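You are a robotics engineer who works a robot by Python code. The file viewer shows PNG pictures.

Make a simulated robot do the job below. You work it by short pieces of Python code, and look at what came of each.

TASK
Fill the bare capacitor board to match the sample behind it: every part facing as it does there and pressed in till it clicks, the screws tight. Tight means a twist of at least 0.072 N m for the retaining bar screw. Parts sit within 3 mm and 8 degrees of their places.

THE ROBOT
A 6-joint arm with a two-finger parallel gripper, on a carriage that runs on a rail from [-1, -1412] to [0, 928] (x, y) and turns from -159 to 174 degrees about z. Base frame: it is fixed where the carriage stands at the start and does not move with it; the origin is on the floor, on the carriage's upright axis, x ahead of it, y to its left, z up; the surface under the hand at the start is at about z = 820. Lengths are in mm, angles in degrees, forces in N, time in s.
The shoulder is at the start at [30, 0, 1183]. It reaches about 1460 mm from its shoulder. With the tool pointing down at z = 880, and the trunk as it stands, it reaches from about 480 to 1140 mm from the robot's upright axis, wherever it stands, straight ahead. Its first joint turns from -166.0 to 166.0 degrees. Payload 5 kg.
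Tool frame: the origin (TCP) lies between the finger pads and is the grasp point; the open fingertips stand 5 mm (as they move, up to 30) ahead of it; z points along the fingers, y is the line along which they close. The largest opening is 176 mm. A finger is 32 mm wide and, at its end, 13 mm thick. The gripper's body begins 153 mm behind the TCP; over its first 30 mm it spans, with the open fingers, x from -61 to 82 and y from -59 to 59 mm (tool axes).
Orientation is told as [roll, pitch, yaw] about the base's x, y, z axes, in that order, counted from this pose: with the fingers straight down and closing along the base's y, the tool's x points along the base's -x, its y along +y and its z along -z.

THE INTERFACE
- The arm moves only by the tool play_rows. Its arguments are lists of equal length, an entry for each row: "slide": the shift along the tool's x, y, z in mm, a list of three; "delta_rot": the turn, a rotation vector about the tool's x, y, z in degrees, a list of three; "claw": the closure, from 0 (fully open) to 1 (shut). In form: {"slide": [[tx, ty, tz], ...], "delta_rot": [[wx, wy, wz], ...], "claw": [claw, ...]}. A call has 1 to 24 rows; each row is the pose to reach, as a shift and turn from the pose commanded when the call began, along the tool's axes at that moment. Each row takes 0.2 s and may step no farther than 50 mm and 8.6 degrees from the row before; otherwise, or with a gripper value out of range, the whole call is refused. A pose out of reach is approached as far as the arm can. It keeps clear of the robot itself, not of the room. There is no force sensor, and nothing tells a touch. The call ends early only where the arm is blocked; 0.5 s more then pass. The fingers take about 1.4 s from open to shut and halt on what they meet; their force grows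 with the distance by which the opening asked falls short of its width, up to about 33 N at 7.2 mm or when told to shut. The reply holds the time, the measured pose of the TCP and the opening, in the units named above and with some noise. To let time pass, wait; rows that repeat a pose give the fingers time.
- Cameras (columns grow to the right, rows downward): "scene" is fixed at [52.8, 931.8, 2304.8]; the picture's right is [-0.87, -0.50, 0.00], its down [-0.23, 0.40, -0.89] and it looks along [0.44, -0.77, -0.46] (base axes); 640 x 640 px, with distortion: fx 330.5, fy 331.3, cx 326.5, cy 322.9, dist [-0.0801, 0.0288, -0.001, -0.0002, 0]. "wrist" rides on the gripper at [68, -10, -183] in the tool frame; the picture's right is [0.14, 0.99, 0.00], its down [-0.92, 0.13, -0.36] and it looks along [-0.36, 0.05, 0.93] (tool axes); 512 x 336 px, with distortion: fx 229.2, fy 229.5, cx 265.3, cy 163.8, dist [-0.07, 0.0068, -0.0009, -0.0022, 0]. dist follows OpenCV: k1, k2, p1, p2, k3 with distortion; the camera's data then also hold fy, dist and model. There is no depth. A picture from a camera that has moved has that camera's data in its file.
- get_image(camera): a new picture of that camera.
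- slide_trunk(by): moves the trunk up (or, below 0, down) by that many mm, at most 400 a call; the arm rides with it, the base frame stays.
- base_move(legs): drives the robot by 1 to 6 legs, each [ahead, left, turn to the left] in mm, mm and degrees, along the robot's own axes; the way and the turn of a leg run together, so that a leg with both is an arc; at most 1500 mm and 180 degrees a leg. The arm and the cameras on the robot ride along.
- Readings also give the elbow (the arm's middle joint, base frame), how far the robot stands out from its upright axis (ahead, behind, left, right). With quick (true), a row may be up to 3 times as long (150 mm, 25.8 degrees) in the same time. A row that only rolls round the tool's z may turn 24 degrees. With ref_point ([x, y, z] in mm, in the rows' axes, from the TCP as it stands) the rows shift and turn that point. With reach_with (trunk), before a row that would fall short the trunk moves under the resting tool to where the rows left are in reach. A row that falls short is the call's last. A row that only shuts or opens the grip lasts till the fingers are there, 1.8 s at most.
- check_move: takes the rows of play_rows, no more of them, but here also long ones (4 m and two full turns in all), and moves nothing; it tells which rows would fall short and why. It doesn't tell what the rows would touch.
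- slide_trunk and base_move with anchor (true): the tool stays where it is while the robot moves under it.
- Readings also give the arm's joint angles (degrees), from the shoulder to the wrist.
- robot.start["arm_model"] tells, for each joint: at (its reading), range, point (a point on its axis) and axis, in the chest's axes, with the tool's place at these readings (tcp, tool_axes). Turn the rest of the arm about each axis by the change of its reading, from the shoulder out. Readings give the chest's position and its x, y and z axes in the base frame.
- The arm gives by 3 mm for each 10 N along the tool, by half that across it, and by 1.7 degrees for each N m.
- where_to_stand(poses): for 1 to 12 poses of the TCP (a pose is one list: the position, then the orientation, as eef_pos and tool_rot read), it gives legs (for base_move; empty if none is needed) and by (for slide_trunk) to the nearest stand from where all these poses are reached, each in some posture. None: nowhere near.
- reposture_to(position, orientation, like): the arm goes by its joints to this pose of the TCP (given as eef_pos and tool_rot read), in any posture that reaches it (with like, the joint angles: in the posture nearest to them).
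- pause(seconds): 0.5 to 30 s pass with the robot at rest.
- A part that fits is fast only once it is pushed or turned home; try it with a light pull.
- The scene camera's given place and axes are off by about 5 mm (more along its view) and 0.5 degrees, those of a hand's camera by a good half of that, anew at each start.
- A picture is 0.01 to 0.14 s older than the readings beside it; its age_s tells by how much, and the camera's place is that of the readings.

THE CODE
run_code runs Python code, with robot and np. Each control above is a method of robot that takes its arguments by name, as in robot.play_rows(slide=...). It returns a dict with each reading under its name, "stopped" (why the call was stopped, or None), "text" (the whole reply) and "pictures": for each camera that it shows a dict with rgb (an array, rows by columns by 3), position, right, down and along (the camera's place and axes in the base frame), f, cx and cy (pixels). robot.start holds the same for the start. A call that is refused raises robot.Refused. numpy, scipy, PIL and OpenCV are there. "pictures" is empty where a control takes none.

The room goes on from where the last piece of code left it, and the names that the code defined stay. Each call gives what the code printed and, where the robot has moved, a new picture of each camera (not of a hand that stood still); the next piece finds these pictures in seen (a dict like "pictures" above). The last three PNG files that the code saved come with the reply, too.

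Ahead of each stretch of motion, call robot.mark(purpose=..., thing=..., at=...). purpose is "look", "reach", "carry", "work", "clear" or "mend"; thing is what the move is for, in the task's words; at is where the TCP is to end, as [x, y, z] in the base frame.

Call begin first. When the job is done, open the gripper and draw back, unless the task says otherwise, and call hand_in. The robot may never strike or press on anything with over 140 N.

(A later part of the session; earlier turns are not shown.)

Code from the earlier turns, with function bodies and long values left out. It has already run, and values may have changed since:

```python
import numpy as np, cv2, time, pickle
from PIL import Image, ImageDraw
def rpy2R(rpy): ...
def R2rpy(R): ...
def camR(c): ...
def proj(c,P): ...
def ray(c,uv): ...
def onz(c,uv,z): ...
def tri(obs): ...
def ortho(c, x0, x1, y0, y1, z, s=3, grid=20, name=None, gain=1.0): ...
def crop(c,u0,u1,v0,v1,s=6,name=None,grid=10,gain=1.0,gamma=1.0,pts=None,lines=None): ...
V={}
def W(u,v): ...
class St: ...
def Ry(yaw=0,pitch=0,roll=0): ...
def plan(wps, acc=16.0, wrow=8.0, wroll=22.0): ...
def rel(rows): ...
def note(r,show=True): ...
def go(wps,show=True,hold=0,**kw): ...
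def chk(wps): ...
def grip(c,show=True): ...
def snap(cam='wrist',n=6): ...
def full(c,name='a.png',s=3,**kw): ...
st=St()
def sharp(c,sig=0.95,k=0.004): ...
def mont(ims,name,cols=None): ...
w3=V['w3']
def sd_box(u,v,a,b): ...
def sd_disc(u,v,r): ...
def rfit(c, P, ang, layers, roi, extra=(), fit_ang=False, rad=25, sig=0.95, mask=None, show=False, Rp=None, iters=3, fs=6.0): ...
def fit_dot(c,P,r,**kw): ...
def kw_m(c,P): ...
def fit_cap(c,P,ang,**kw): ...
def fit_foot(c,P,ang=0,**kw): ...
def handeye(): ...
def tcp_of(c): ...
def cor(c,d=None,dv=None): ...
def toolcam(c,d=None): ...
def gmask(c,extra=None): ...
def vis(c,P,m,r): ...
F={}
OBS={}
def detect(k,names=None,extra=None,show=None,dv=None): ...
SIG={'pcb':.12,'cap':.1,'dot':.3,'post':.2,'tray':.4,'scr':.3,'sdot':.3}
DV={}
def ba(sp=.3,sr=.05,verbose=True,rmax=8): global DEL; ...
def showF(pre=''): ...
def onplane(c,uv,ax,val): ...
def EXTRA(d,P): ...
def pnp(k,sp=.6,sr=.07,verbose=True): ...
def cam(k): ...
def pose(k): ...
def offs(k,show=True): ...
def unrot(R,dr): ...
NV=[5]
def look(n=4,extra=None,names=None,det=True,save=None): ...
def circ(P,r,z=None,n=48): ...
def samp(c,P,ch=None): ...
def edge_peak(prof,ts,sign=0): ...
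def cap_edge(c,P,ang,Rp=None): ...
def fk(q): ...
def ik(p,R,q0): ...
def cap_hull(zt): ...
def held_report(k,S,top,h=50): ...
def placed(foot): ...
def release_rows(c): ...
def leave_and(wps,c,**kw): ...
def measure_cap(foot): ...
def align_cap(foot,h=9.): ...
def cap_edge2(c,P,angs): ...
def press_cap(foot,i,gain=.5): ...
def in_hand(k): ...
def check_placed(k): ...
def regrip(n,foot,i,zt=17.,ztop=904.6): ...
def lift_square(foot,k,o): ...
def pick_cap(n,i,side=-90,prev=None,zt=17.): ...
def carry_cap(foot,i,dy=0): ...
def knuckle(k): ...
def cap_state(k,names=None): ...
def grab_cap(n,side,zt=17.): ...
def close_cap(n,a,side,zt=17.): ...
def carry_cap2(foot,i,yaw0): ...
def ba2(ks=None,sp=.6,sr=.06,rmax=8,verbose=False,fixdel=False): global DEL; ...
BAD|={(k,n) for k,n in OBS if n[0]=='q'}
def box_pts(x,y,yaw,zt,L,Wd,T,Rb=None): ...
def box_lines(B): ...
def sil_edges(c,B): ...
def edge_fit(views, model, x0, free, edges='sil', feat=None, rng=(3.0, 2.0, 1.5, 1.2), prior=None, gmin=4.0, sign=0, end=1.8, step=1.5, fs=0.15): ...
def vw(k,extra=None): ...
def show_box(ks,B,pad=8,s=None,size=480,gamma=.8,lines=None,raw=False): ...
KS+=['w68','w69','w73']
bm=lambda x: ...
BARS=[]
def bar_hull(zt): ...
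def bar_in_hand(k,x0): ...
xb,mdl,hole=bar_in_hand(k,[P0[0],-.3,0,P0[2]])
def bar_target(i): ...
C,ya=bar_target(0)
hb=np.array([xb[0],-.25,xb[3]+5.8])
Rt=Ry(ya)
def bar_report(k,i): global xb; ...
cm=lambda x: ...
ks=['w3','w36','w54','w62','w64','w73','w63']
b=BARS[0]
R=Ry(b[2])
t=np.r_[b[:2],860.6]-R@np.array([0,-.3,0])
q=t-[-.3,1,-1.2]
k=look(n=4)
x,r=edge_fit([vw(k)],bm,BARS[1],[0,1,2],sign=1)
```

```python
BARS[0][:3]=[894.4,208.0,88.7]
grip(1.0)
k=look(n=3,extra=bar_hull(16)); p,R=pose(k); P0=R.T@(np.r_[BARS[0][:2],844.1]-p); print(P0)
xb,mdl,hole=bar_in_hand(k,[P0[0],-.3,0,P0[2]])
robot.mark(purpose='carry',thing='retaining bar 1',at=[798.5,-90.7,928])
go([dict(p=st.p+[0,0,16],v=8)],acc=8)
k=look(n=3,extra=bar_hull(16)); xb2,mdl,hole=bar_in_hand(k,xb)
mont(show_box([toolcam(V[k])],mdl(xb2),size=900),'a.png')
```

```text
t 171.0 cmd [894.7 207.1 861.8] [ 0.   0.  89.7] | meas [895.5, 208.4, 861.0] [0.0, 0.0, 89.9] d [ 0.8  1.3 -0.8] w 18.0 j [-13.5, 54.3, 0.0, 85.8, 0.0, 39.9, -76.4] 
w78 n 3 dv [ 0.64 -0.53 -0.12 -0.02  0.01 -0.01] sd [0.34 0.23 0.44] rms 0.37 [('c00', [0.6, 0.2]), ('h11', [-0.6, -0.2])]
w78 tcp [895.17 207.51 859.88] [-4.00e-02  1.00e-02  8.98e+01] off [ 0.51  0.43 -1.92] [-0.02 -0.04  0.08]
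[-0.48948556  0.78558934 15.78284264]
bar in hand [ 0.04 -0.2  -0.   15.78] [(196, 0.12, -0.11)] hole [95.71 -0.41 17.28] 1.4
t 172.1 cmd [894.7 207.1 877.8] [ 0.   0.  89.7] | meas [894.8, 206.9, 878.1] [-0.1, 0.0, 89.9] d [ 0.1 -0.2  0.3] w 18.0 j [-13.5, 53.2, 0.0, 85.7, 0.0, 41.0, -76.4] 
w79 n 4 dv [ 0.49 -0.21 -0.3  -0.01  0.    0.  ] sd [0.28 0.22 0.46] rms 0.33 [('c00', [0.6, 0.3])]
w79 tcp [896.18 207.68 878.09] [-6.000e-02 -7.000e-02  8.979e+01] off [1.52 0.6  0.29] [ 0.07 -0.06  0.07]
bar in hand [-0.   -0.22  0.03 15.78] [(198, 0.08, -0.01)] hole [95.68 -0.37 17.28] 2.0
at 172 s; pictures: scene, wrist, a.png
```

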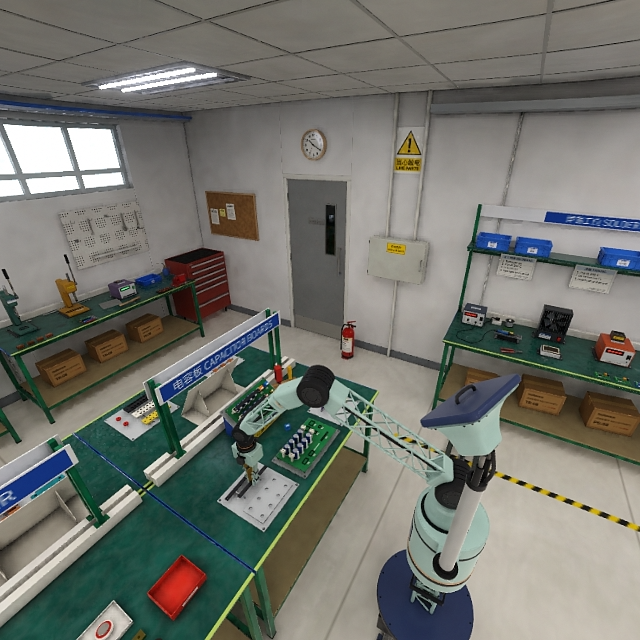

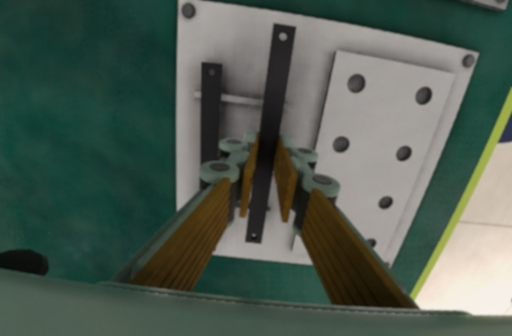

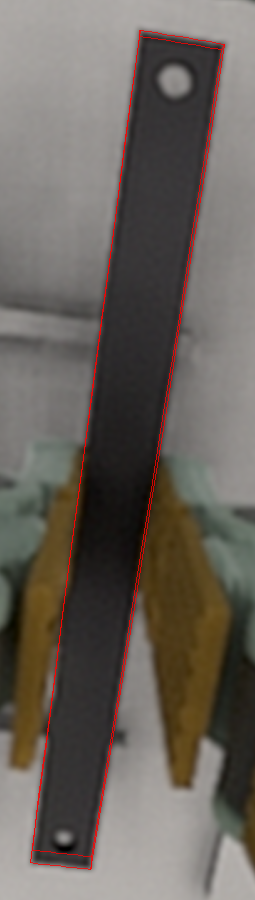

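```python
xb=xb2
def carry_bar(i,n):
    C,ya=bar_target(i); hb=np.array([xb[0],-.3,xb[3]+5.8]); Rt=Ry(ya); t=C+[0,0,11]-Rt@hb; q=t-[-.7,0,-.8]
    robot.mark(purpose='carry',thing='retaining bar %d'%n,at=(t-[0,0,7.5]).round(1).tolist())
    go([dict(p=[st.p[0],st.p[1]-5,965],r=30,v=32),dict(p=np.r_[q[:2],962],R=Rt,r=12,v=38),dict(p=q,v=7)],acc=9)
def bar_report(k,i):
    global xb
    tc=toolcam(V[k]); o=fit_dot(tc,[xb[0]+95.7,-.4,xb[3]+1.5],2.9); print('hole in hand',np.round(o['P'],2),round(o['rms'],1),'w',V[k]['w'])
    p,R=pose(k); out=[]
    for s,j in[(1,0),(-1,1)]:
        P=p+R@np.array([xb[0]+s*96,xb[1]-.1+s*96*np.radians(xb[2]),xb[3]+5.8]); out.append(P-F['post%d%d'%(i,j)]['P'])
    print('ends - posts',np.round(out,2)); return np.array(out)
carry_bar(0,1)
k=look(n=6,extra=bar_hull(16)); E=bar_report(k,0); full(sharp(V[k],.9,.03),'b.png',s=3,lines=None)
mont(show_box([toolcam(V[k])],mdl(xb),size=1000,pad=16),'a.png')
```

```text
t 176.0 cmd [798.9 -90.7 936.1] [ 0.   0.  89.9] | meas [799.9, -89.9, 935.4] [0.0, 0.0, 89.9] d [ 1.   0.8 -0.7] w 18.0 j [6.6, 42.6, 0.0, 103.1, 0.0, 34.4, -96.6] 
w80 n 7 dv [-0.73  0.19 -0.87 -0.05  0.01 -0.01] sd [0.12 0.1  0.32] rms 0.32 [('dot11', [0.7, -0.5])]
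w80 tcp [799.11 -90.16 934.82] [-2.00e-02 -2.00e-02  8.99e+01] off [ 0.24  0.52 -1.32] [ 0.02 -0.02  0.  ]
hole in hand [9.583e+01 9.000e-02 1.728e+01] 3.4 w 18.0
ends - posts [[ 0.92  0.5  10.42]
 [ 1.01  0.56 10.55]]
at 176 s; pictures: scene, wrist, b.png, a.png
```

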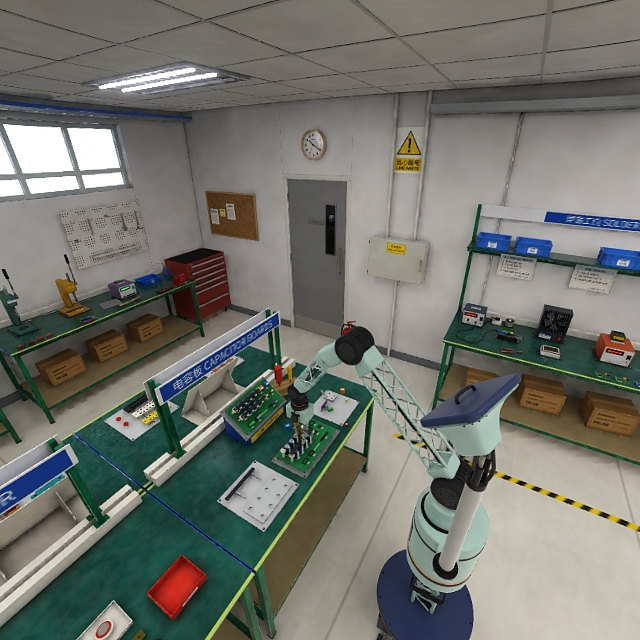

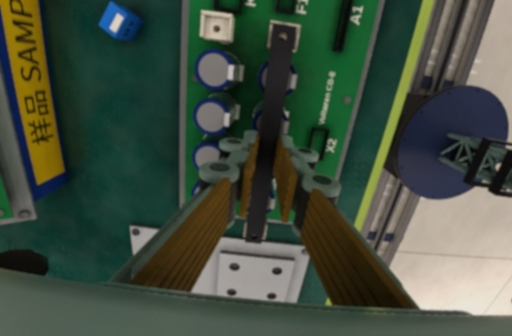

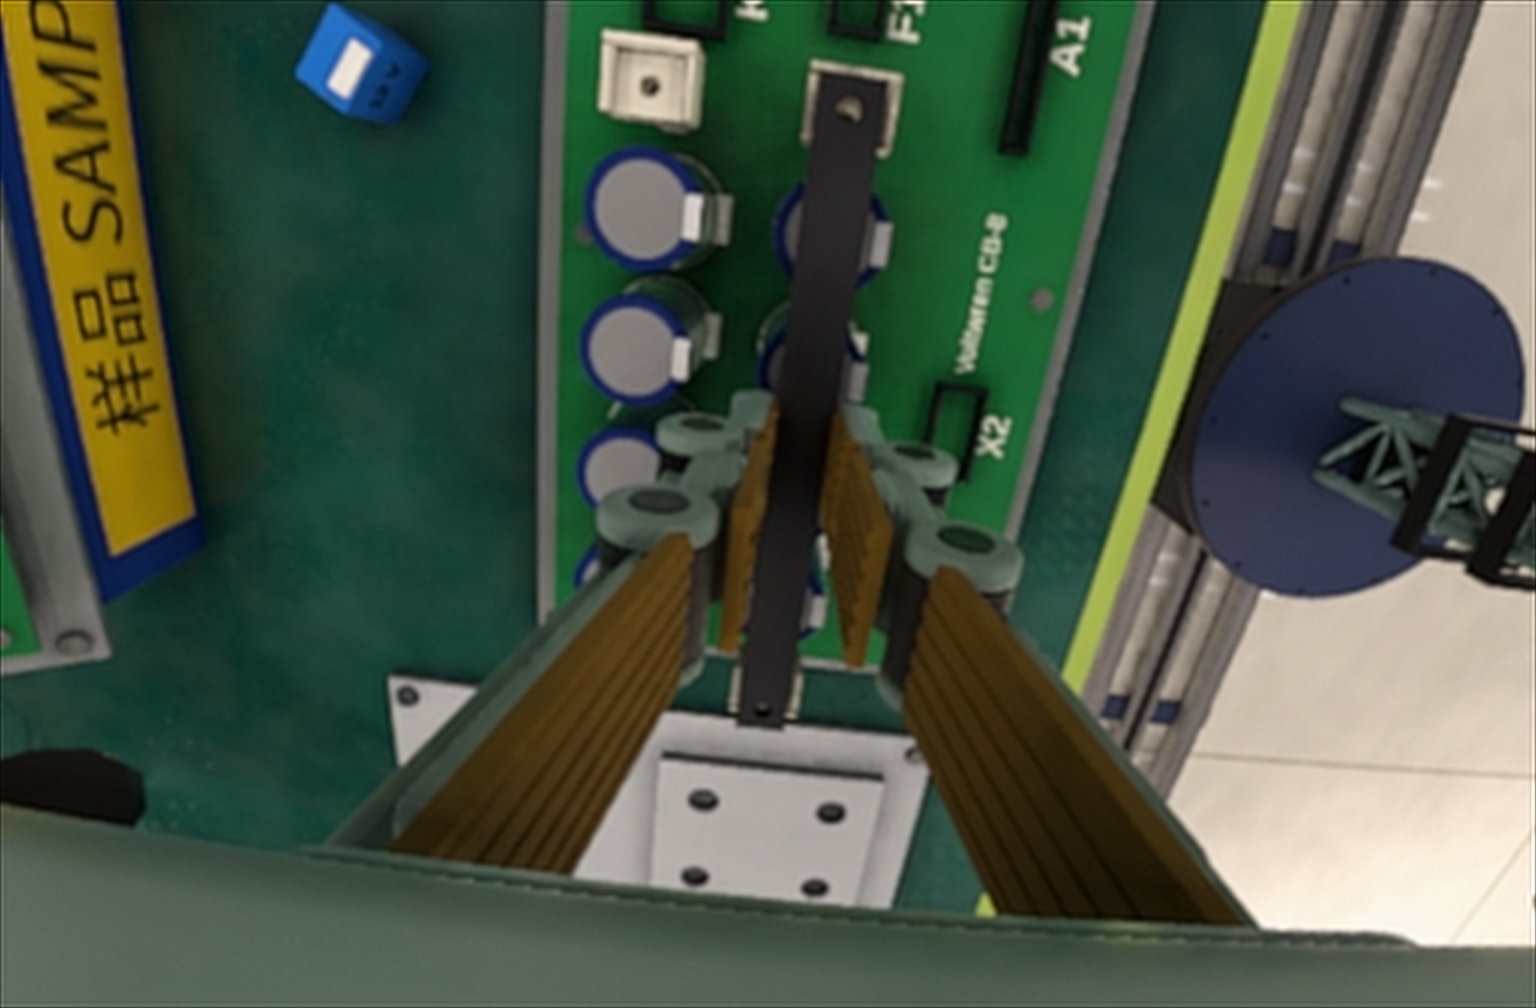

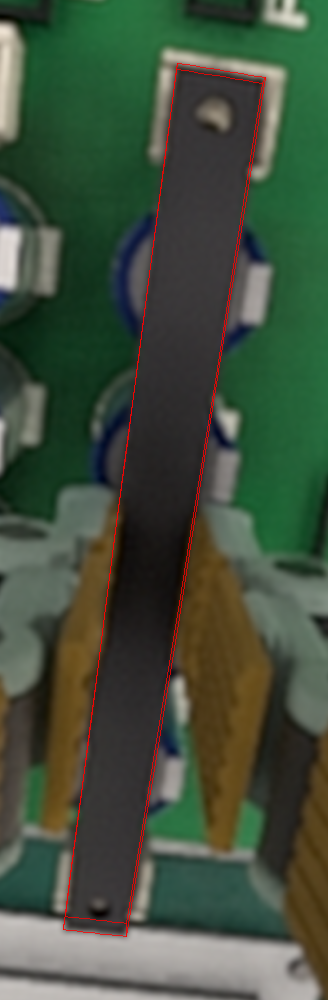

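```python
BAD|={(k,'dot11') for k in ['w76','w80']}
def lower_bar(E,gain=.75):
    e=E.mean(0); zt=902.6+25.1+.2; p=pose('w%d'%NV[0])[0]
    go([dict(p=[st.p[0]-gain*e[0],st.p[1]-gain*e[1],zt+1.0],v=3)],acc=3)
lower_bar(E)
F['dot11']['gone']=True
k=look(n=4,extra=bar_hull(16)); E=bar_report(k,0)
mont(show_box([toolcam(V[k])],mdl(xb),size=1000,pad=16,raw=True),'a.png')
```

```text
t 177.0 cmd [798.2 -91.1 928.9] [ 0.   0.  89.9] | meas [798.8, -90.5, 929.5] [-0.1, 0.0, 90.0] d [0.6 0.6 0.6] w 18.0 j [6.7, 42.9, 0.0, 103.4, 0.0, 33.6, -96.7] 
w81 n 6 dv [-0.83  0.5  -1.37 -0.05 -0.    0.02] sd [0.12 0.1  0.3 ] rms 0.2 []
w81 tcp [797.55 -90.76 928.32] [-1.200e-01  4.000e-02  8.988e+01] off [-0.61  0.32 -0.58] [-0.04 -0.12 -0.02]
hole in hand [95.84 -0.29 17.28] 2.1 w 18.0
ends - posts [[-0.65 -0.12  4.02]
 [-0.48 -0.06  3.96]]
at 177 s; pictures: scene, wrist, a.png
```

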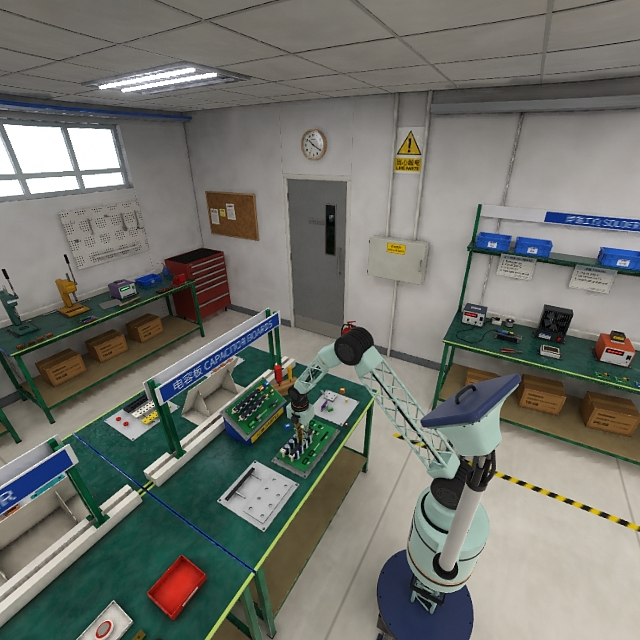

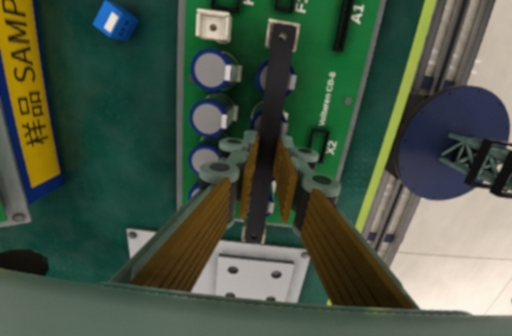

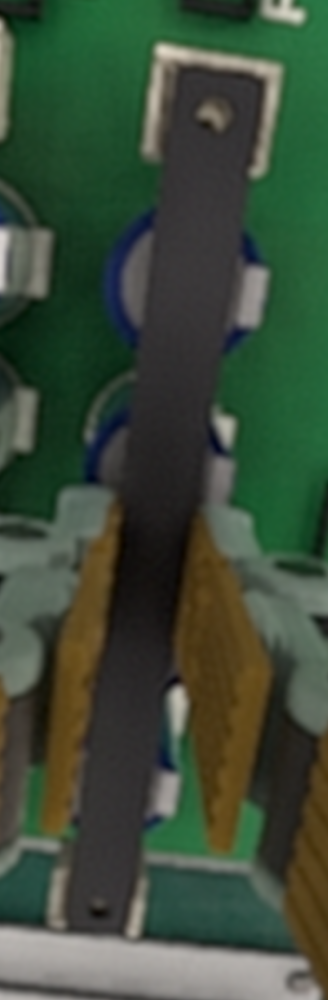

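```python
robot.mark(purpose='clear',thing='retaining bar 1',at=[798,-91,945])
grip(.86)
k=look(n=6,extra=bar_hull(20))
C,ya=bar_target(0); x0=[C[0],C[1],ya,908.5,207.3,17.3,5.5]
c=cam(k); o=fit_dot(c,[798.3,-186.65,905],2.6); print(np.round(o['P'],2))
I=show_box([k],bm(x0),size=1100,pad=16)+show_box([k],bm(x0),size=1100,pad=16,raw=True); mont(I,'a.png')
lum=lambda im:np.log(im[...,0]+im[...,1]+20)*60
x,r=edge_fit([vw(k)],bm,x0,[0,1,2,3],sign=1,feat=lum,rng=(1.5,1.2,1.2)); print(np.round(x,2),r,x0)
```

```text
t 177.8 cmd [798.2 -91.1 928.9] [ 0.   0.  89.9] | meas [798.3, -90.9, 929.9] [-0.1, 0.0, 90.0] d [0.1 0.2 1. ] w 24.3 j [6.7, 42.9, 0.0, 103.5, 0.0, 33.5, -96.7] 
w82 n 6 dv [-0.92  0.43 -1.25 -0.05 -0.    0.04] sd [0.12 0.1  0.3 ] rms 0.17 []
w82 tcp [797.04 -91.16 928.82] [-1.500e-01  5.000e-02  8.992e+01] off [-1.11 -0.08 -0.08] [-0.05 -0.15  0.02]
[ 797.6  -187.57  905.  ]
[798.27 -91.6   89.76 908.81 207.3   17.3    5.5 ] [(147, 0.22, -0.11)] [np.float64(798.4772576750443), np.float64(-90.67950625520645), np.float64(89.8982733427367), 908.5, 207.3, 17.3, 5.5]
at 178 s; pictures: scene, wrist, a.png
```

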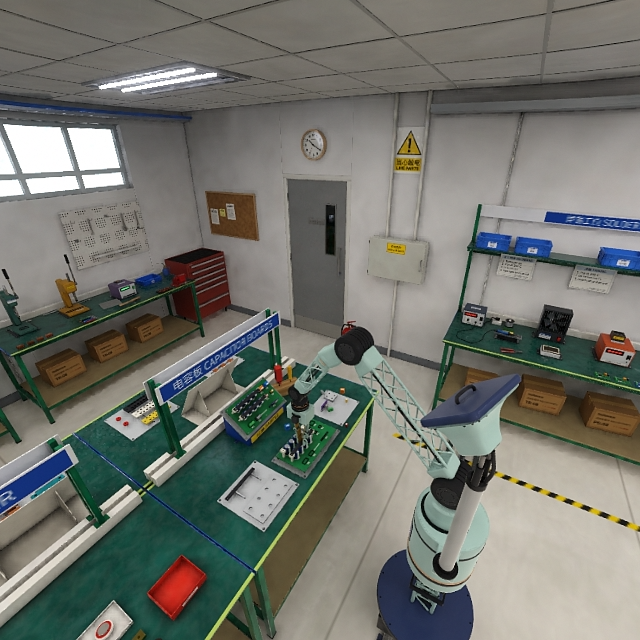

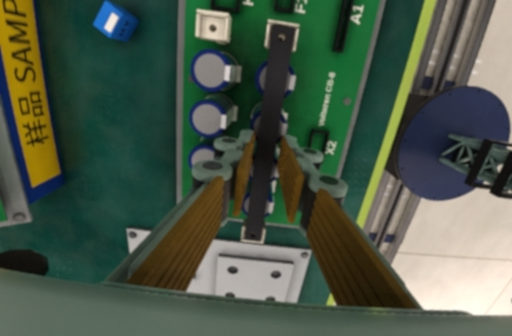

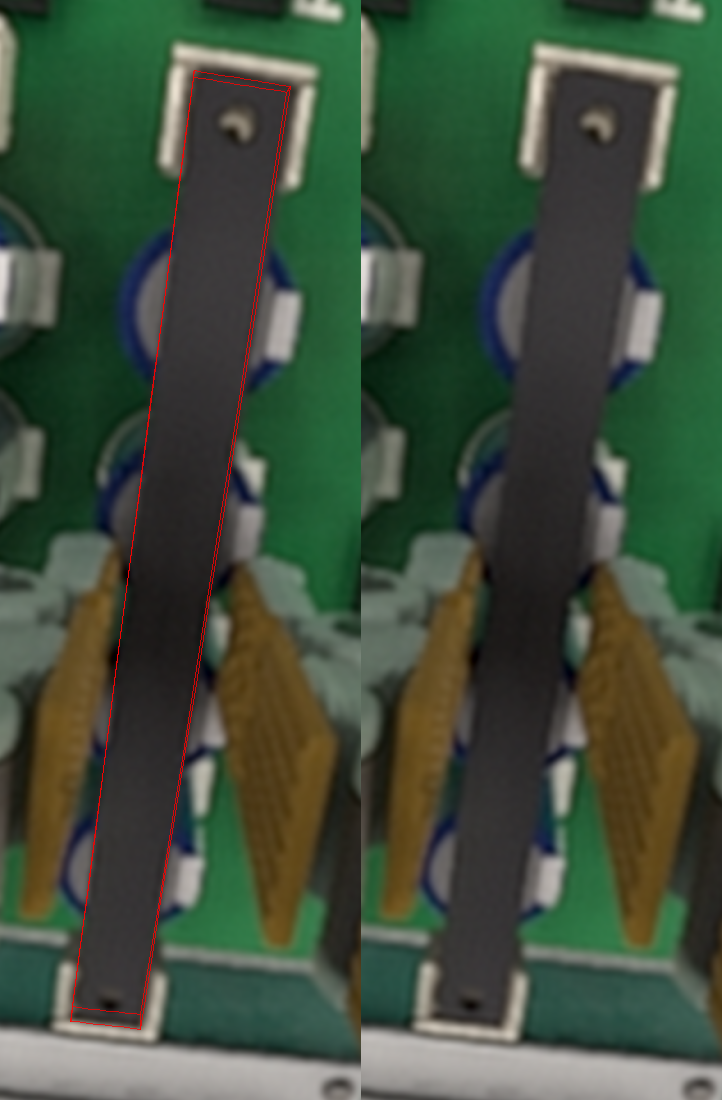

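```python
for n in ['post00','post01','p00','p01','p02','p03']: F[n]['gone']=True
b=BARS[1]; R=Ry(b[2]); t=np.r_[b[:2],861.0]-R@np.array([0,-.3,0]); q=t-[0,.8,-1.5]; x,y=st.p[:2]
robot.mark(purpose='reach',thing='retaining bar 2',at=t.round(1).tolist())
go([dict(p=[x,y,940],v=6,r=1),dict(p=[x,y,966],v=24,r=14),dict(p=np.r_[q[:2],945],R=R,r=30,claw=.83,at=.1),dict(p=np.r_[q[:2],885],v=24,r=1),dict(p=q,v=8)],acc=12)
k=look(n=4); full(sharp(V[k],.9,.03),'b.png',s=2)
x,r=edge_fit([vw(k)],bm,BARS[1],[0,1,2,3],sign=1); print(np.round(x,2),r)
```

```text
t 182.0 cmd [950.1 241.1 862.5] [ 0.   0.  91.7] | meas [949.4, 242.0, 861.7] [0.1, -0.2, 91.7] d [-0.7  0.9 -0.8] w 29.5 j [-14.6, 58.5, 0.0, 74.7, 0.2, 46.8, -77.3] 
w83 n 3 dv [ 0.08 -0.02 -0.26  0.02 -0.01  0.02] sd [0.4  0.27 0.41] rms 0.14 []
w83 tcp [949.68 240.78 860.21] [ 4.000e-02 -1.500e-01  9.158e+01] off [-0.41 -0.31 -2.29] [ 0.15  0.05 -0.11]
[950.89 242.3   91.53 847.24 207.1   17.25   5.3 ] [(304, 0.1, 0.0)]
at 182 s; pictures: scene, wrist, b.png
```

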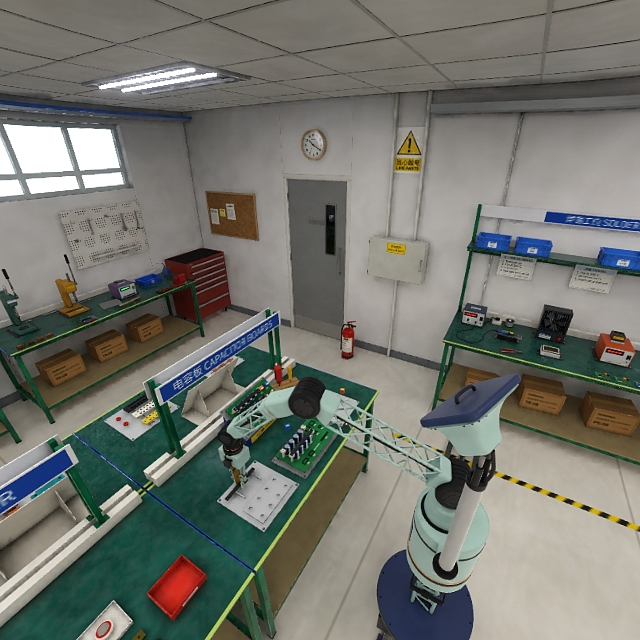

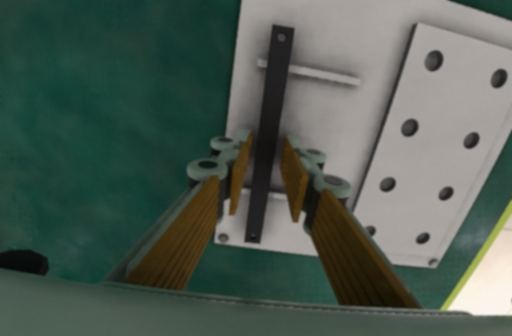

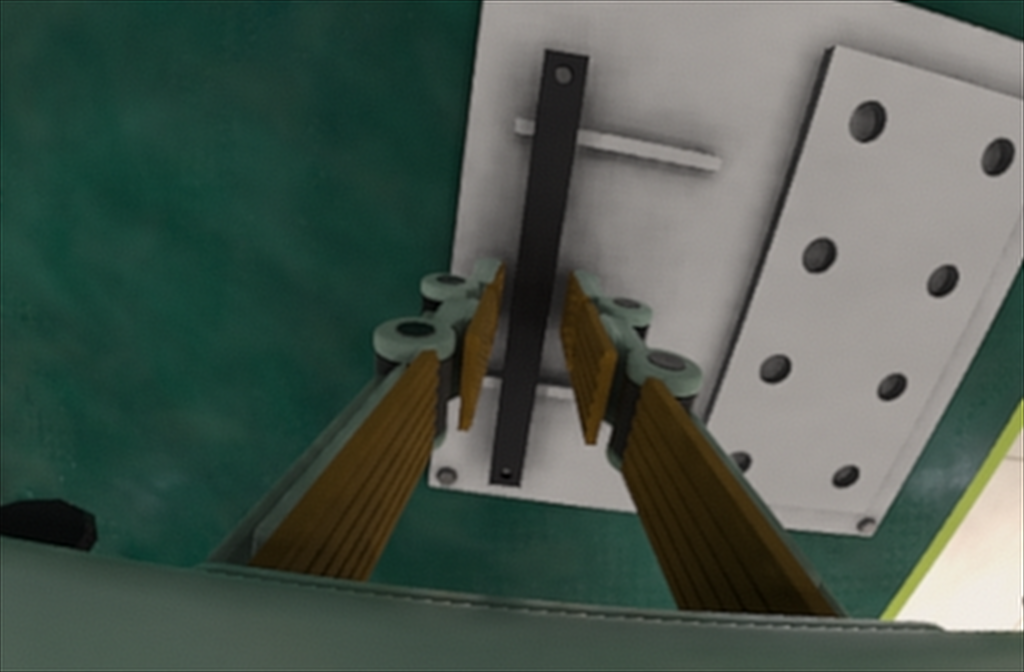

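```python
grip(1.0)
k=look(n=3,extra=bar_hull(16)); p,R=pose(k); P0=R.T@(np.r_[BARS[1][:2],844.1]-p); print(P0)
xb,mdl,hole=bar_in_hand(k,[P0[0],-.3,0,P0[2]])
assert 17<st.r['grip_width']<19 and xb[3]<17.5
C,ya=bar_target(1); hb=np.array([xb[0],-.3,xb[3]+5.8]); Rt=Ry(ya); t=C+[0,0,11]-Rt@hb; q=t-[-.3,.3,-.8]
robot.mark(purpose='carry',thing='retaining bar 2',at=(t-[0,0,7.5]).round(1).tolist())
go([dict(p=st.p+[0,0,12],v=9,r=1),dict(p=[st.p[0],st.p[1]-5,965],r=30,v=34),dict(p=np.r_[q[:2],962],R=Rt,r=12,v=40),dict(p=q,v=7)],acc=10)
k=look(n=6,extra=bar_hull(16)); E=bar_report(k,1); full(sharp(V[k],.9,.03),'b.png',s=2,lines=None)
mont(show_box([toolcam(V[k])],mdl(xb),size=1000,pad=16),'a.png')
```

```text
t 182.7 cmd [950.1 241.1 862.5] [ 0.   0.  91.7] | meas [949.3, 242.0, 861.8] [0.1, -0.2, 91.7] d [-0.8  0.9 -0.7] w 17.9 j [-14.6, 58.5, 0.0, 74.7, 0.3, 46.8, -77.3] 
w84 n 3 dv [ 0.03 -0.01 -0.28  0.02 -0.01  0.02] sd [0.4  0.27 0.41] rms 0.18 []
w84 tcp [949.56 240.8  860.28] [ 3.000e-02 -1.500e-01  9.158e+01] off [-0.52 -0.29 -2.22] [ 0.15  0.04 -0.11]
[-1.03603721 -0.86334968 16.18511831]
bar in hand [-0.87 -0.2   0.07 16.19] [(196, 0.12, -0.08)] hole [94.45 -0.25 17.69] 1.9
t 187.0 cmd [854.4 -91.9 936.6] [ 0.   0.  89.9] | meas [853.9, -91.8, 935.3] [0.0, -0.1, 89.9] d [-0.5  0.1 -1.3] w 17.9 j [6.4, 45.7, 0.0, 94.9, 0.2, 39.4, -96.4] 
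w85 n 3 dv [-0.78 -1.08 -0.66 -0.05  0.02  0.04] sd [0.29 0.2  0.25] rms 0.33 [('h10', [0.6, -0.5])]
w85 tcp [854.4  -91.68 936.25] [ 1.000e-02 -1.300e-01  8.979e+01] off [-0.03  0.2  -0.31] [ 0.13  0.01 -0.12]
hole in hand [94.85 -0.39 17.69] 2.2 w 17.9
ends - posts [[-0.05 -0.08 11.27]
 [ 0.59 -0.02 11.71]]
at 187 s; pictures: scene, wrist, b.png, a.png
```

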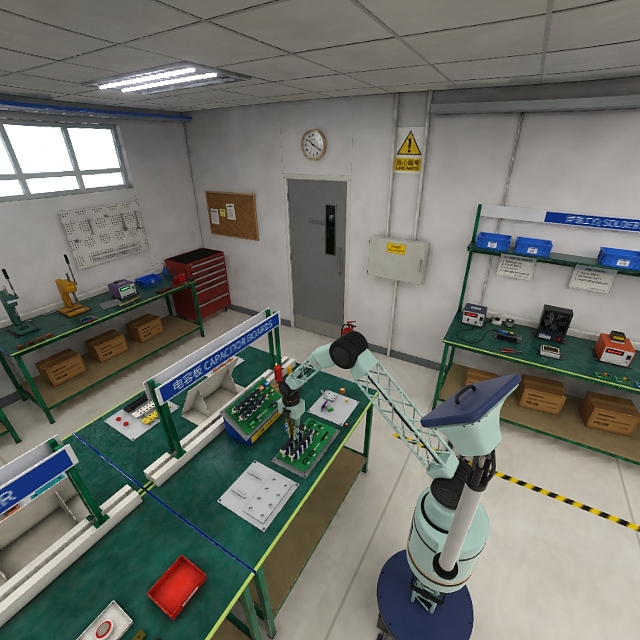

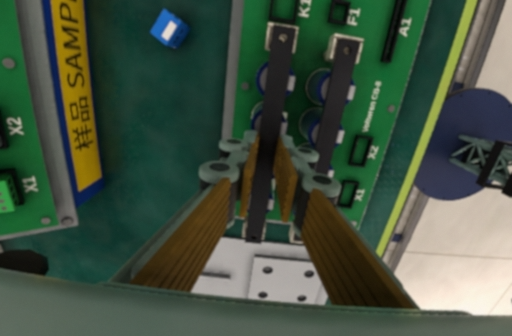

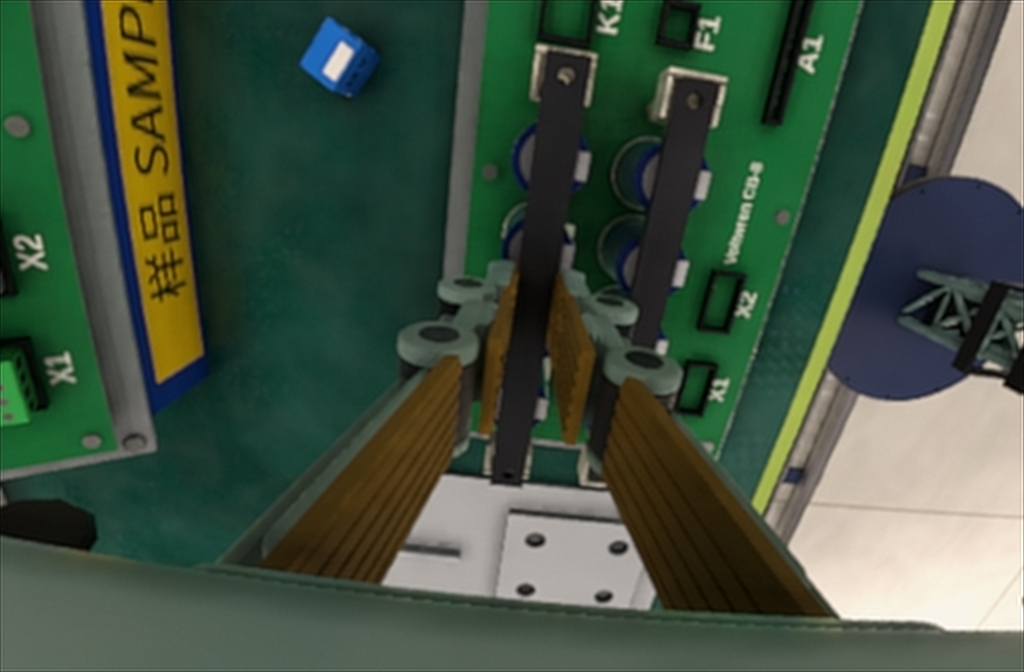

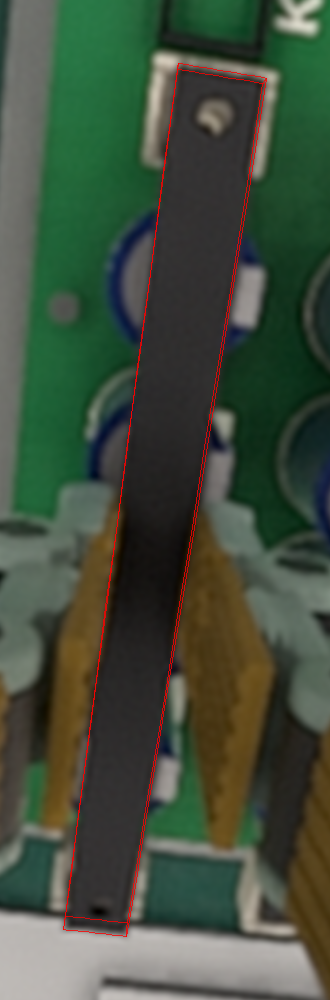

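```python
lib13=r'''
def fit_lab(c,P,a,b,mask=None):
    P=np.array(P,float)
    for it in range(3):
        u,v=np.meshgrid(np.arange(-a/2,a/2+.01,.4),np.arange(-b/2,b/2+.01,.4),indexing='ij'); Q=P+np.stack([u,v,0*u],-1)
        uv=proj(c,Q)
        if uv[...,0].min()<2 or uv[...,0].max()>509 or uv[...,1].min()<2 or uv[...,1].max()>333: return None
        if mask is not None and not mask[np.round(uv[...,1]).astype(int),np.round(uv[...,0]).astype(int)].all(): return None
        im=samp(c,Q); g=(np.clip(im[...,0],0,255)/255)**2.2; bg=np.percentile(g,15); w=np.clip(g-bg*1.6-.004,0,None)
        edge=max(w[0].max(),w[-1].max(),w[:,0].max(),w[:,-1].max())/max(w.max(),1e-6)
        if w.sum()<=0: return None
        P=P+np.array([(w*u).sum(),(w*v).sum(),0])/w.sum()
    return dict(P=P,uv=proj(c,P),rms=30*edge if w.max()>.05 else 99,ang=0,e=[],n=0)
def detect(k,names=None,extra=None,show=None,dv=None):
    c=cor(V[k],dv=dv); m=gmask(c,extra); ims=[]
    for n,f in F.items():
        if names is not None and n not in names: continue
        if f.get('gone') and names is None: continue
        if f['t']=='lab':
            if vis(c,f['P'],m,5)<.99: continue
            o=fit_lab(c,f['P'],*f['ab'],mask=m)
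            if o is not None and np.linalg.norm(o['P']-f['P'])<4: OBS[(k,n)]=o
            continue
        r={'foot':18,'cap':15}.get(f['t'],f.get('r',0)+3)
        if vis(c,f['P'],m,r)<(.99 if f['t']=='dot' else .6): continue
        if f['t']=='foot': o=fit_foot(c,f['P'],mask=m)
        elif f['t']=='cap': o=fit_cap(c,f['P'],f['a'],mask=m)
        else: o=fit_dot(c,f['P'],f['r'],mask=m,Rp=f.get('Rp'))
        if o is not None: OBS[(k,n)]=o
    return ims
'''
open('lib13.py','w').write(lib13); exec(lib13)
mont([ortho(sharp(cam(k),.9,.03),700,890,-320,30,852.6,s=4,grid=20) for k in ['w46','w62']],'a.png',1)
LB={'X1':(718,-28),'X2':(718,-88),'A1':(724,-229),'F1':(780.5,-229),'F2':(780.5,-279),'K1':(833,-229),'K2':(833,-279)}
for n,(x,y) in LB.items(): F['L'+n]=dict(P=np.array([x,y,852.6]),t='lab',g='lab',ab=(18,27))
F['LV']=dict(P=np.array([737,-141,852.6]),t='lab',g='lab',ab=(16,66)); SIG['lab']=.2
LN=[n for n in F if n[0]=='L']
KL=['w0','w1','w4','w5','w8','w13','w17','w22','w29','w35','w36','w39','w46','w50','w54','w57','w58','w60','w62','w64','w69','w73','w76','w80']
for k in KL: detect(k,LN,extra=cap_hull(10) if 30<V[k]['w']<37 else None,dv=DV.get(k))
for n in LN:
    A=[(k,np.round(OBS[(k,n)]['P'][:2],1).tolist(),round(OBS[(k,n)]['rms'],1)) for k in KL if (k,n) in OBS]; print(n,A)
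```

```text
LX1 [('w0', [718.8, -26.8], np.float64(0.0)), ('w4', [719.0, -27.3], np.float64(0.0)), ('w5', [718.9, -27.0], np.float64(0.0)), ('w17', [718.8, -27.3], np.float64(0.0)), ('w35', [719.0, -27.1], np.float64(0.0)), ('w36', [718.9, -27.1], np.float64(0.0)), ('w50', [718.9, -27.4], np.float64(0.0)), ('w54', [719.1, -26.9], np.float64(0.0)), ('w60', [719.0, -27.2], np.float64(0.0)), ('w62', [719.2, -27.3], np.float64(0.0)), ('w69', [718.8, -27.4], np.float64(0.0)), ('w73', [718.9, -27.3], np.float64(0.0))]
LX2 [('w4', [719.2, -87.8], np.float64(0.0)), ('w5', [719.4, -87.5], np.float64(0.0)), ('w8', [719.3, -87.4], np.float64(0.0)), ('w13', [719.0, -87.7], np.float64(0.0)), ('w17', [719.0, -87.6], np.float64(0.0)), ('w22', [719.2, -87.5], np.float64(0.0)), ('w29', [718.8, -87.6], np.float64(0.0)), ('w35', [719.1, -87.5], np.float64(0.0)), ('w36', [718.9, -87.7], np.float64(0.0)), ('w39', [719.2, -87.6], np.float64(0.0)), ('w46', [719.2, -87.4], np.float64(0.0)), ('w50', [719.0, -87.7], np.float64(0.0)), ('w57', [719.2, -87.6], np.float64(0.0)), ('w58', [719.8, -87.5], np.float64(0.0)), ('w60', [719.1, -87.5], np.float64(0.0)), ('w69', [719.0, -87.9], np.float64(0.0))]
LA1 [('w4', [724.1, -227.0], np.float64(0.0))]
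LF1 [('w1', [781.4, -226.7], np.float64(0.0))]
LF2 [('w0', [782.2, -277.3], np.float64(0.2)), ('w1', [781.7, -277.2], np.float64(0.0)), ('w17', [781.4, -277.3], np.float64(0.0)), ('w22', [781.8, -276.9], np.float64(0.0)), ('w54', [781.2, -276.4], np.float64(0.0)), ('w62', [781.6, -277.3], np.float64(0.0))]
LK1 [('w0', [832.9, -226.7], np.float64(0.0)), ('w1', [832.3, -226.8], np.float64(0.0)), ('w54', [832.2, -227.1], np.float64(0.0)), ('w62', [832.2, -227.1], np.float64(0.0)), ('w64', [832.4, -227.3], np.float64(0.0))]
LK2 [('w0', [832.9, -277.0], np.float64(0.0)), ('w1', [832.6, -277.2], np.float64(0.0)), ('w17', [832.3, -277.1], np.float64(0.0)), ('w22', [832.4, -277.1], np.float64(0.0)), ('w35', [832.3, -277.1], np.float64(0.0)), ('w46', [832.1, -276.7], np.float64(0.0)), ('w50', [832.1, -277.1], np.float64(0.0)), ('w54', [832.4, -277.3], np.float64(0.0)), ('w57', [832.1, -276.5], np.float64(0.0)), ('w62', [832.6, -277.4], np.float64(0.0))]
LV [('w4', [737.2, -140.1], np.float64(0.0)), ('w13', [737.2, -140.6], np.float64(0.0)), ('w39', [737.2, -141.2], np.float64(0.0)), ('w69', [737.3, -141.5], np.float64(0.0)), ('w76', [737.1, -141.0], np.float64(0.0)), ('w80', [737.0, -140.5], np.float64(0.0))]
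at 187 s; pictures: a.png
```

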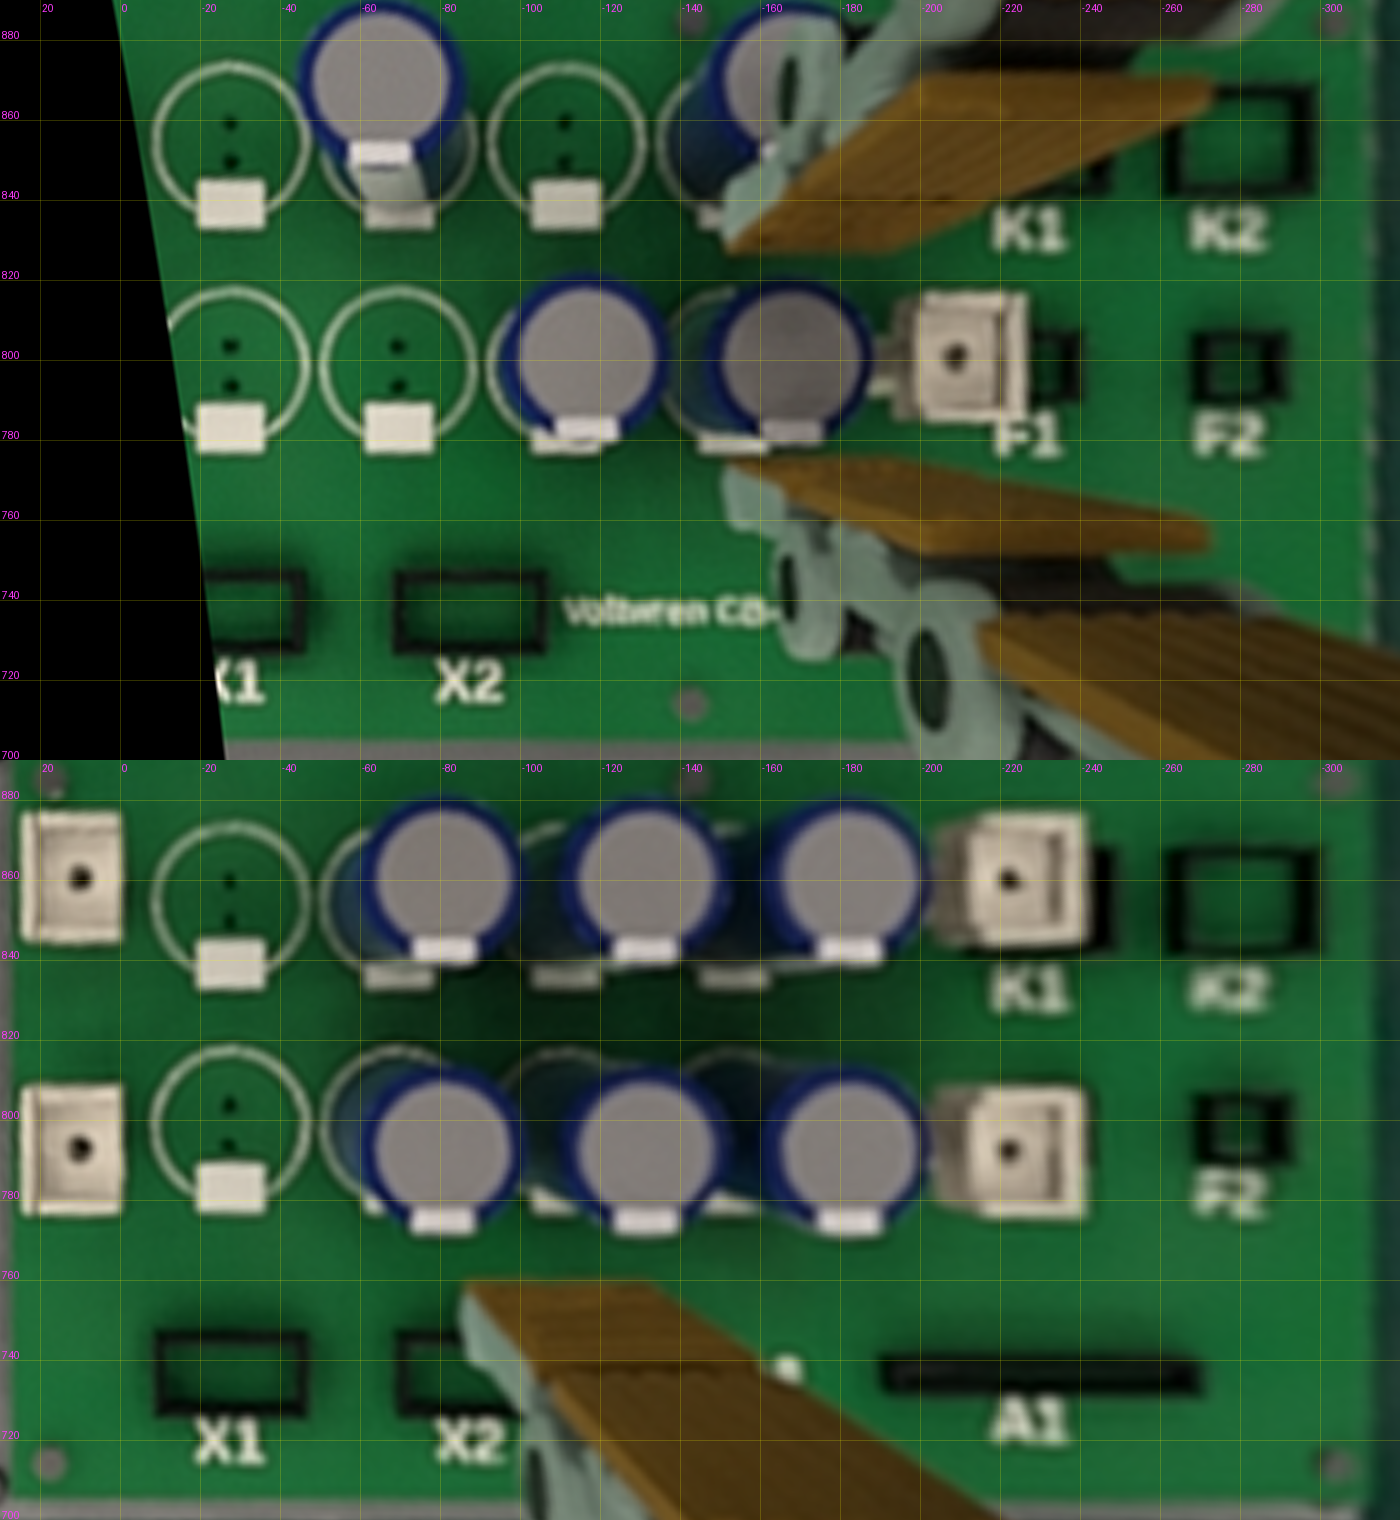

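```python
lib13+=r'''
def tipz(w): return 26.45+np.sqrt(88.**2-(w/2+18.5-41)**2)-88
def gmask(c,extra=None):
    w=c['w']; tc=toolcam(c); m=np.ones((336,512),np.uint8); zt=tipz(w) if w<120 else 26.45-25.6*((w/2-22.5)/65.5)**2.15
    def hull(pts): cv2.fillConvexPoly(m,cv2.convexHull(np.round(proj(tc,np.array(pts,float))).astype(np.int32)),0)
    A=np.arange(12)*np.pi/6
    for s in(-1,1):
        cyl=lambda y,z,r,x: [[xx,s*(y+r*np.cos(a)),z+r*np.sin(a)] for a in A for xx in(-x,x)]
        hull([[x,s*(w/2+y),zt+z] for x in(-16.5,16.5) for y,z in[(0,1),(13,1),(14,-45),(22,-95),(0,-100)]])
        hull(cyl(w/2+18.5,zt-44,12,17)); hull(cyl(w/2+19.5,zt-94,14,17.5)+cyl(41,-152,14,17.5)+[[x,s*(w/2+4),zt-108] for x in(-17,17)]+[[x,s*22,-150] for x in(-17,17)])
    cv2.fillPoly(m,[np.array([[0,248],[35,248],[50,262],[50,274],[110,280],[300,296],[512,311],[512,336],[0,336]])],0)
    if extra is not None: hull(extra)
    m=cv2.erode(m,np.ones((5,5),np.uint8)); m[:2]=0; m[:,:2]=0; m[:,-2:]=0
    return m>0
'''
open('lib13.py','w').write(lib13); exec(lib13)
mont([Image.fromarray((V[k]['rgb']*(.35+.65*gmask(V[k])[...,None])).astype(np.uint8)) for k in ['w3','w5','w62','w85','w73','w50']],'a.png',3)
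for n in LN:
    A=np.array([OBS[(k,n)]['P'] for k in KL if (k,n) in OBS]); F[n]['P']=np.median(A,0); F[n]['ab']=(14,24) if n!='LV' else (13,64)
for k in KL+['w81','w82','w85']: detect(k,LN,extra=cap_hull(10) if 30<V[k]['w']<37 else None,dv=DV.get(k))
for n in ['post10','post11','p10','p11','p12','p13']: F[n]['gone']=True
F['dot11']['gone']=False
detect('w85',['dot11','dot01','sd1','sd2'],dv=DV['w85'])
for n in F:
    if F[n]['g']=='pcap': F[n]['use']=False
BAD|={('w58','LX2')}|{(k,n) for k,n in OBS if n[0]=='h' and int(k[1:]) in(76,80,81,82,85)}
SIG['LV']=.3; F['LV']['g']='lab'
ba2(sorted(set(KS+KL+['w85'])),verbose=True); showF('L'); print(toolcam(w3)['position']); showF('post')
pnp('w85'); offs('w85'); E=bar_report('w85',1)
```

```text
views 35 obs 322 rms 0.111 DEL [-0.58  2.29  2.63 -0.05 -0.01  0.12] +- [0.15 0.52 1.16 0.03 0.03 0.03] dv sd [0.52 0.64 0.48 0.02 0.02 0.03]
[(('w69', 'LV'), [-0.0, 0.8])]
LA1 [ 724.03 -226.99  852.33] [0.28 0.28 1.3 ] 2
LF1 [ 781.6  -226.75  852.33] [0.24 0.25 1.3 ] 2
LF2 [ 781.68 -276.98  852.29] [0.2  0.24 1.3 ] 9
LK1 [ 832.35 -226.82  852.35] [0.2  0.23 1.3 ] 6
LK2 [ 832.4  -276.84  852.31] [0.19 0.24 1.3 ] 11
LV [ 737.3  -140.44  852.33] [0.18 0.17 1.3 ] 13
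LX1 [719.1  -27.12 852.3 ] [0.17 0.16 1.3 ] 12
LX2 [719.25 -87.49 852.35] [0.16 0.15 1.3 ] 19
[  64.8544361   -10.00374042 -181.98010612]
post00 [ 798.43 -186.58  902.42] [0.16 0.19 1.29] 29
post01 [798.76   5.36 902.35] [0.15 0.16 1.29] 12
post10 [ 854.4  -186.53  902.41] [0.16 0.18 1.29] 34
post11 [854.7    5.33 902.4 ] [0.15 0.15 1.29] 25
w85 n 8 dv [-0.93 -1.07 -0.81 -0.05 -0.    0.06] sd [0.18 0.13 0.18] rms 0.17 []
w85 tcp [854.25 -91.68 936.1 ] [-1.000e-02 -1.300e-01  8.981e+01] off [-0.18  0.21 -0.46] [ 0.13 -0.01 -0.1 ]
hole in hand [94.84 -0.28 17.69] 2.2 w 17.9
ends - posts [[-0.28 -0.22 11.49]
 [ 0.3  -0.09 11.93]]
at 187 s; pictures: a.png
```

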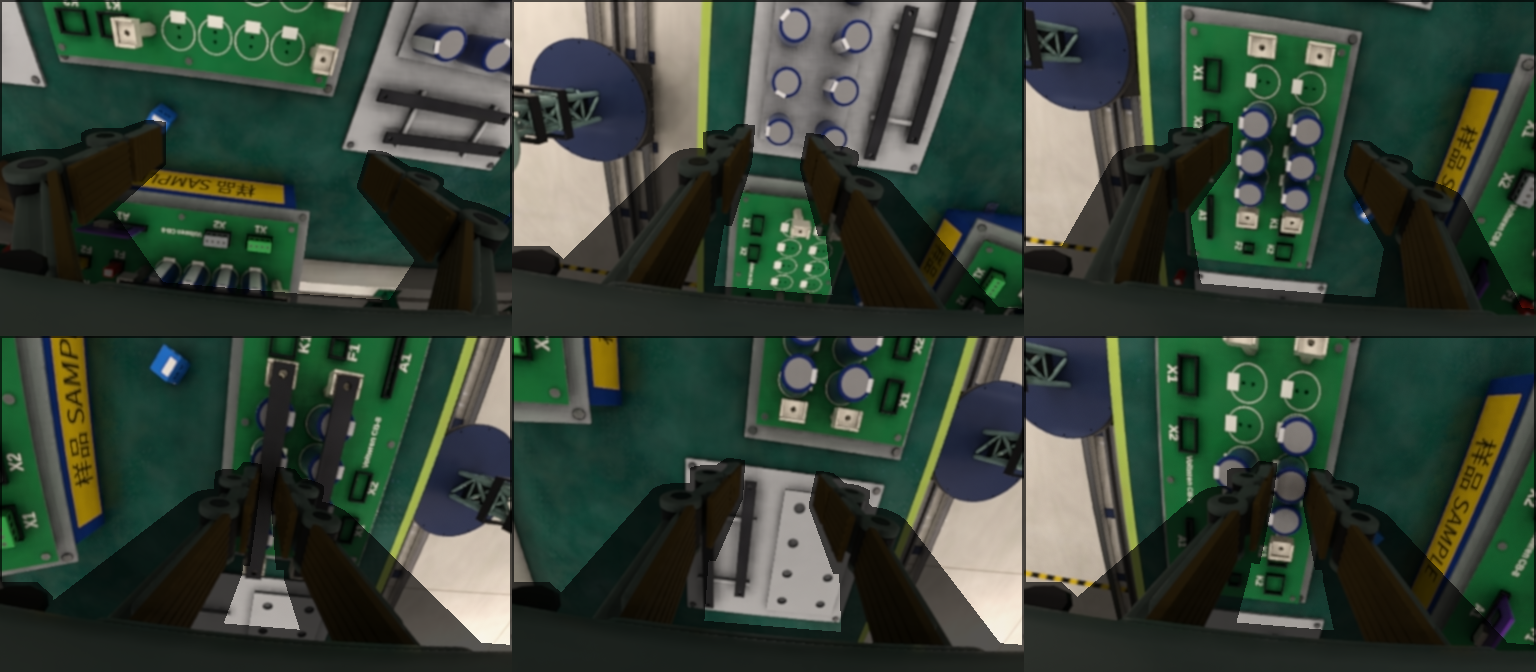

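```python
lib13=lib13.replace('26.45','26.9').replace("cyl(41,-152,14,17.5)+[[x,s*(w/2+4),zt-108] for x in(-17,17)]+[[x,s*22,-150] for x in(-17,17)]","cyl(41,-150,4,16)+[[x,s*(w/2+6),zt-108] for x in(-16,16)]+[[x,s*26,-150] for x in(-16,16)]"); open('lib13.py','w').write(lib13); exec(lib13)
ZT=902.3; ZB=852.3
lower_bar(E)
k=look(n=3,extra=bar_hull(16)); E=bar_report(k,1)
if np.abs(E[:,:2]).max()<1.0 and E[:,2].max()<5:
    robot.mark(purpose='clear',thing='retaining bar 2',at=[854,-92,945]); grip(.86)
    k=look(n=6,extra=bar_hull(20))
    C,ya=bar_target(1); x0=[C[0],C[1],ya,908.3,207.3,17.3,5.5]
    mont(show_box([k],bm(x0),size=1100,pad=16)+show_box([k],bm(x0),size=1100,pad=16,raw=True),'a.png')
    x,r=edge_fit([vw(k)],bm,x0,[0,1,2,3],sign=1,feat=lum,rng=(1.5,1.2,1.2)); print(np.round(x,2),r,np.round(x0,2))
Image.fromarray((V[k]['rgb']*(.35+.65*gmask(V[k])[...,None])).astype(np.uint8)).save('b.png')
```

```text
t 188.0 cmd [854.4 -91.8 928.9] [ 0.   0.  89.9] | meas [854.6, -90.2, 928.7] [0.1, -0.1, 89.9] d [ 0.2  1.6 -0.2] w 17.9 j [6.3, 46.2, 0.0, 95.0, 0.2, 38.9, -96.5] 
w86 n 7 dv [ 0.71 -0.22  0.51 -0.02  0.01  0.  ] sd [0.19 0.15 0.2 ] rms 0.21 [('LV', [-0.0, 0.6])]
w86 tcp [853.63 -90.9  928.  ] [ 1.000e-02 -1.300e-01  8.984e+01] off [-0.79  0.86 -0.9 ] [ 0.13  0.01 -0.07]
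hole in hand [95.38 -0.41 17.69] 2.3 w 17.9
ends - posts [[-0.84  0.55  3.38]
 [-0.39  0.68  3.84]]
t 188.8 cmd [854.4 -91.8 928.9] [ 0.   0.  89.9] | meas [854.4, -90.0, 928.9] [0.0, -0.1, 90.0] d [-0.   1.8 -0. ] w 24.9 j [6.3, 46.1, 0.0, 95.1, 0.2, 38.7, -96.4] 
w87 n 7 dv [ 0.63 -0.22  0.48 -0.01 -0.    0.  ] sd [0.19 0.15 0.2 ] rms 0.12 []
w87 tcp [853.33 -90.69 928.22] [-0.09 -0.12 89.85] off [-1.09  1.08 -0.68] [ 0.12 -0.09 -0.06]
[854.52 -91.21  89.67 907.53 207.3   17.3    5.5 ] [(183, 0.16, -0.06)] [854.55 -90.6   89.91 908.3  207.3   17.3    5.5 ]
at 189 s; pictures: scene, wrist, a.png, b.png
```

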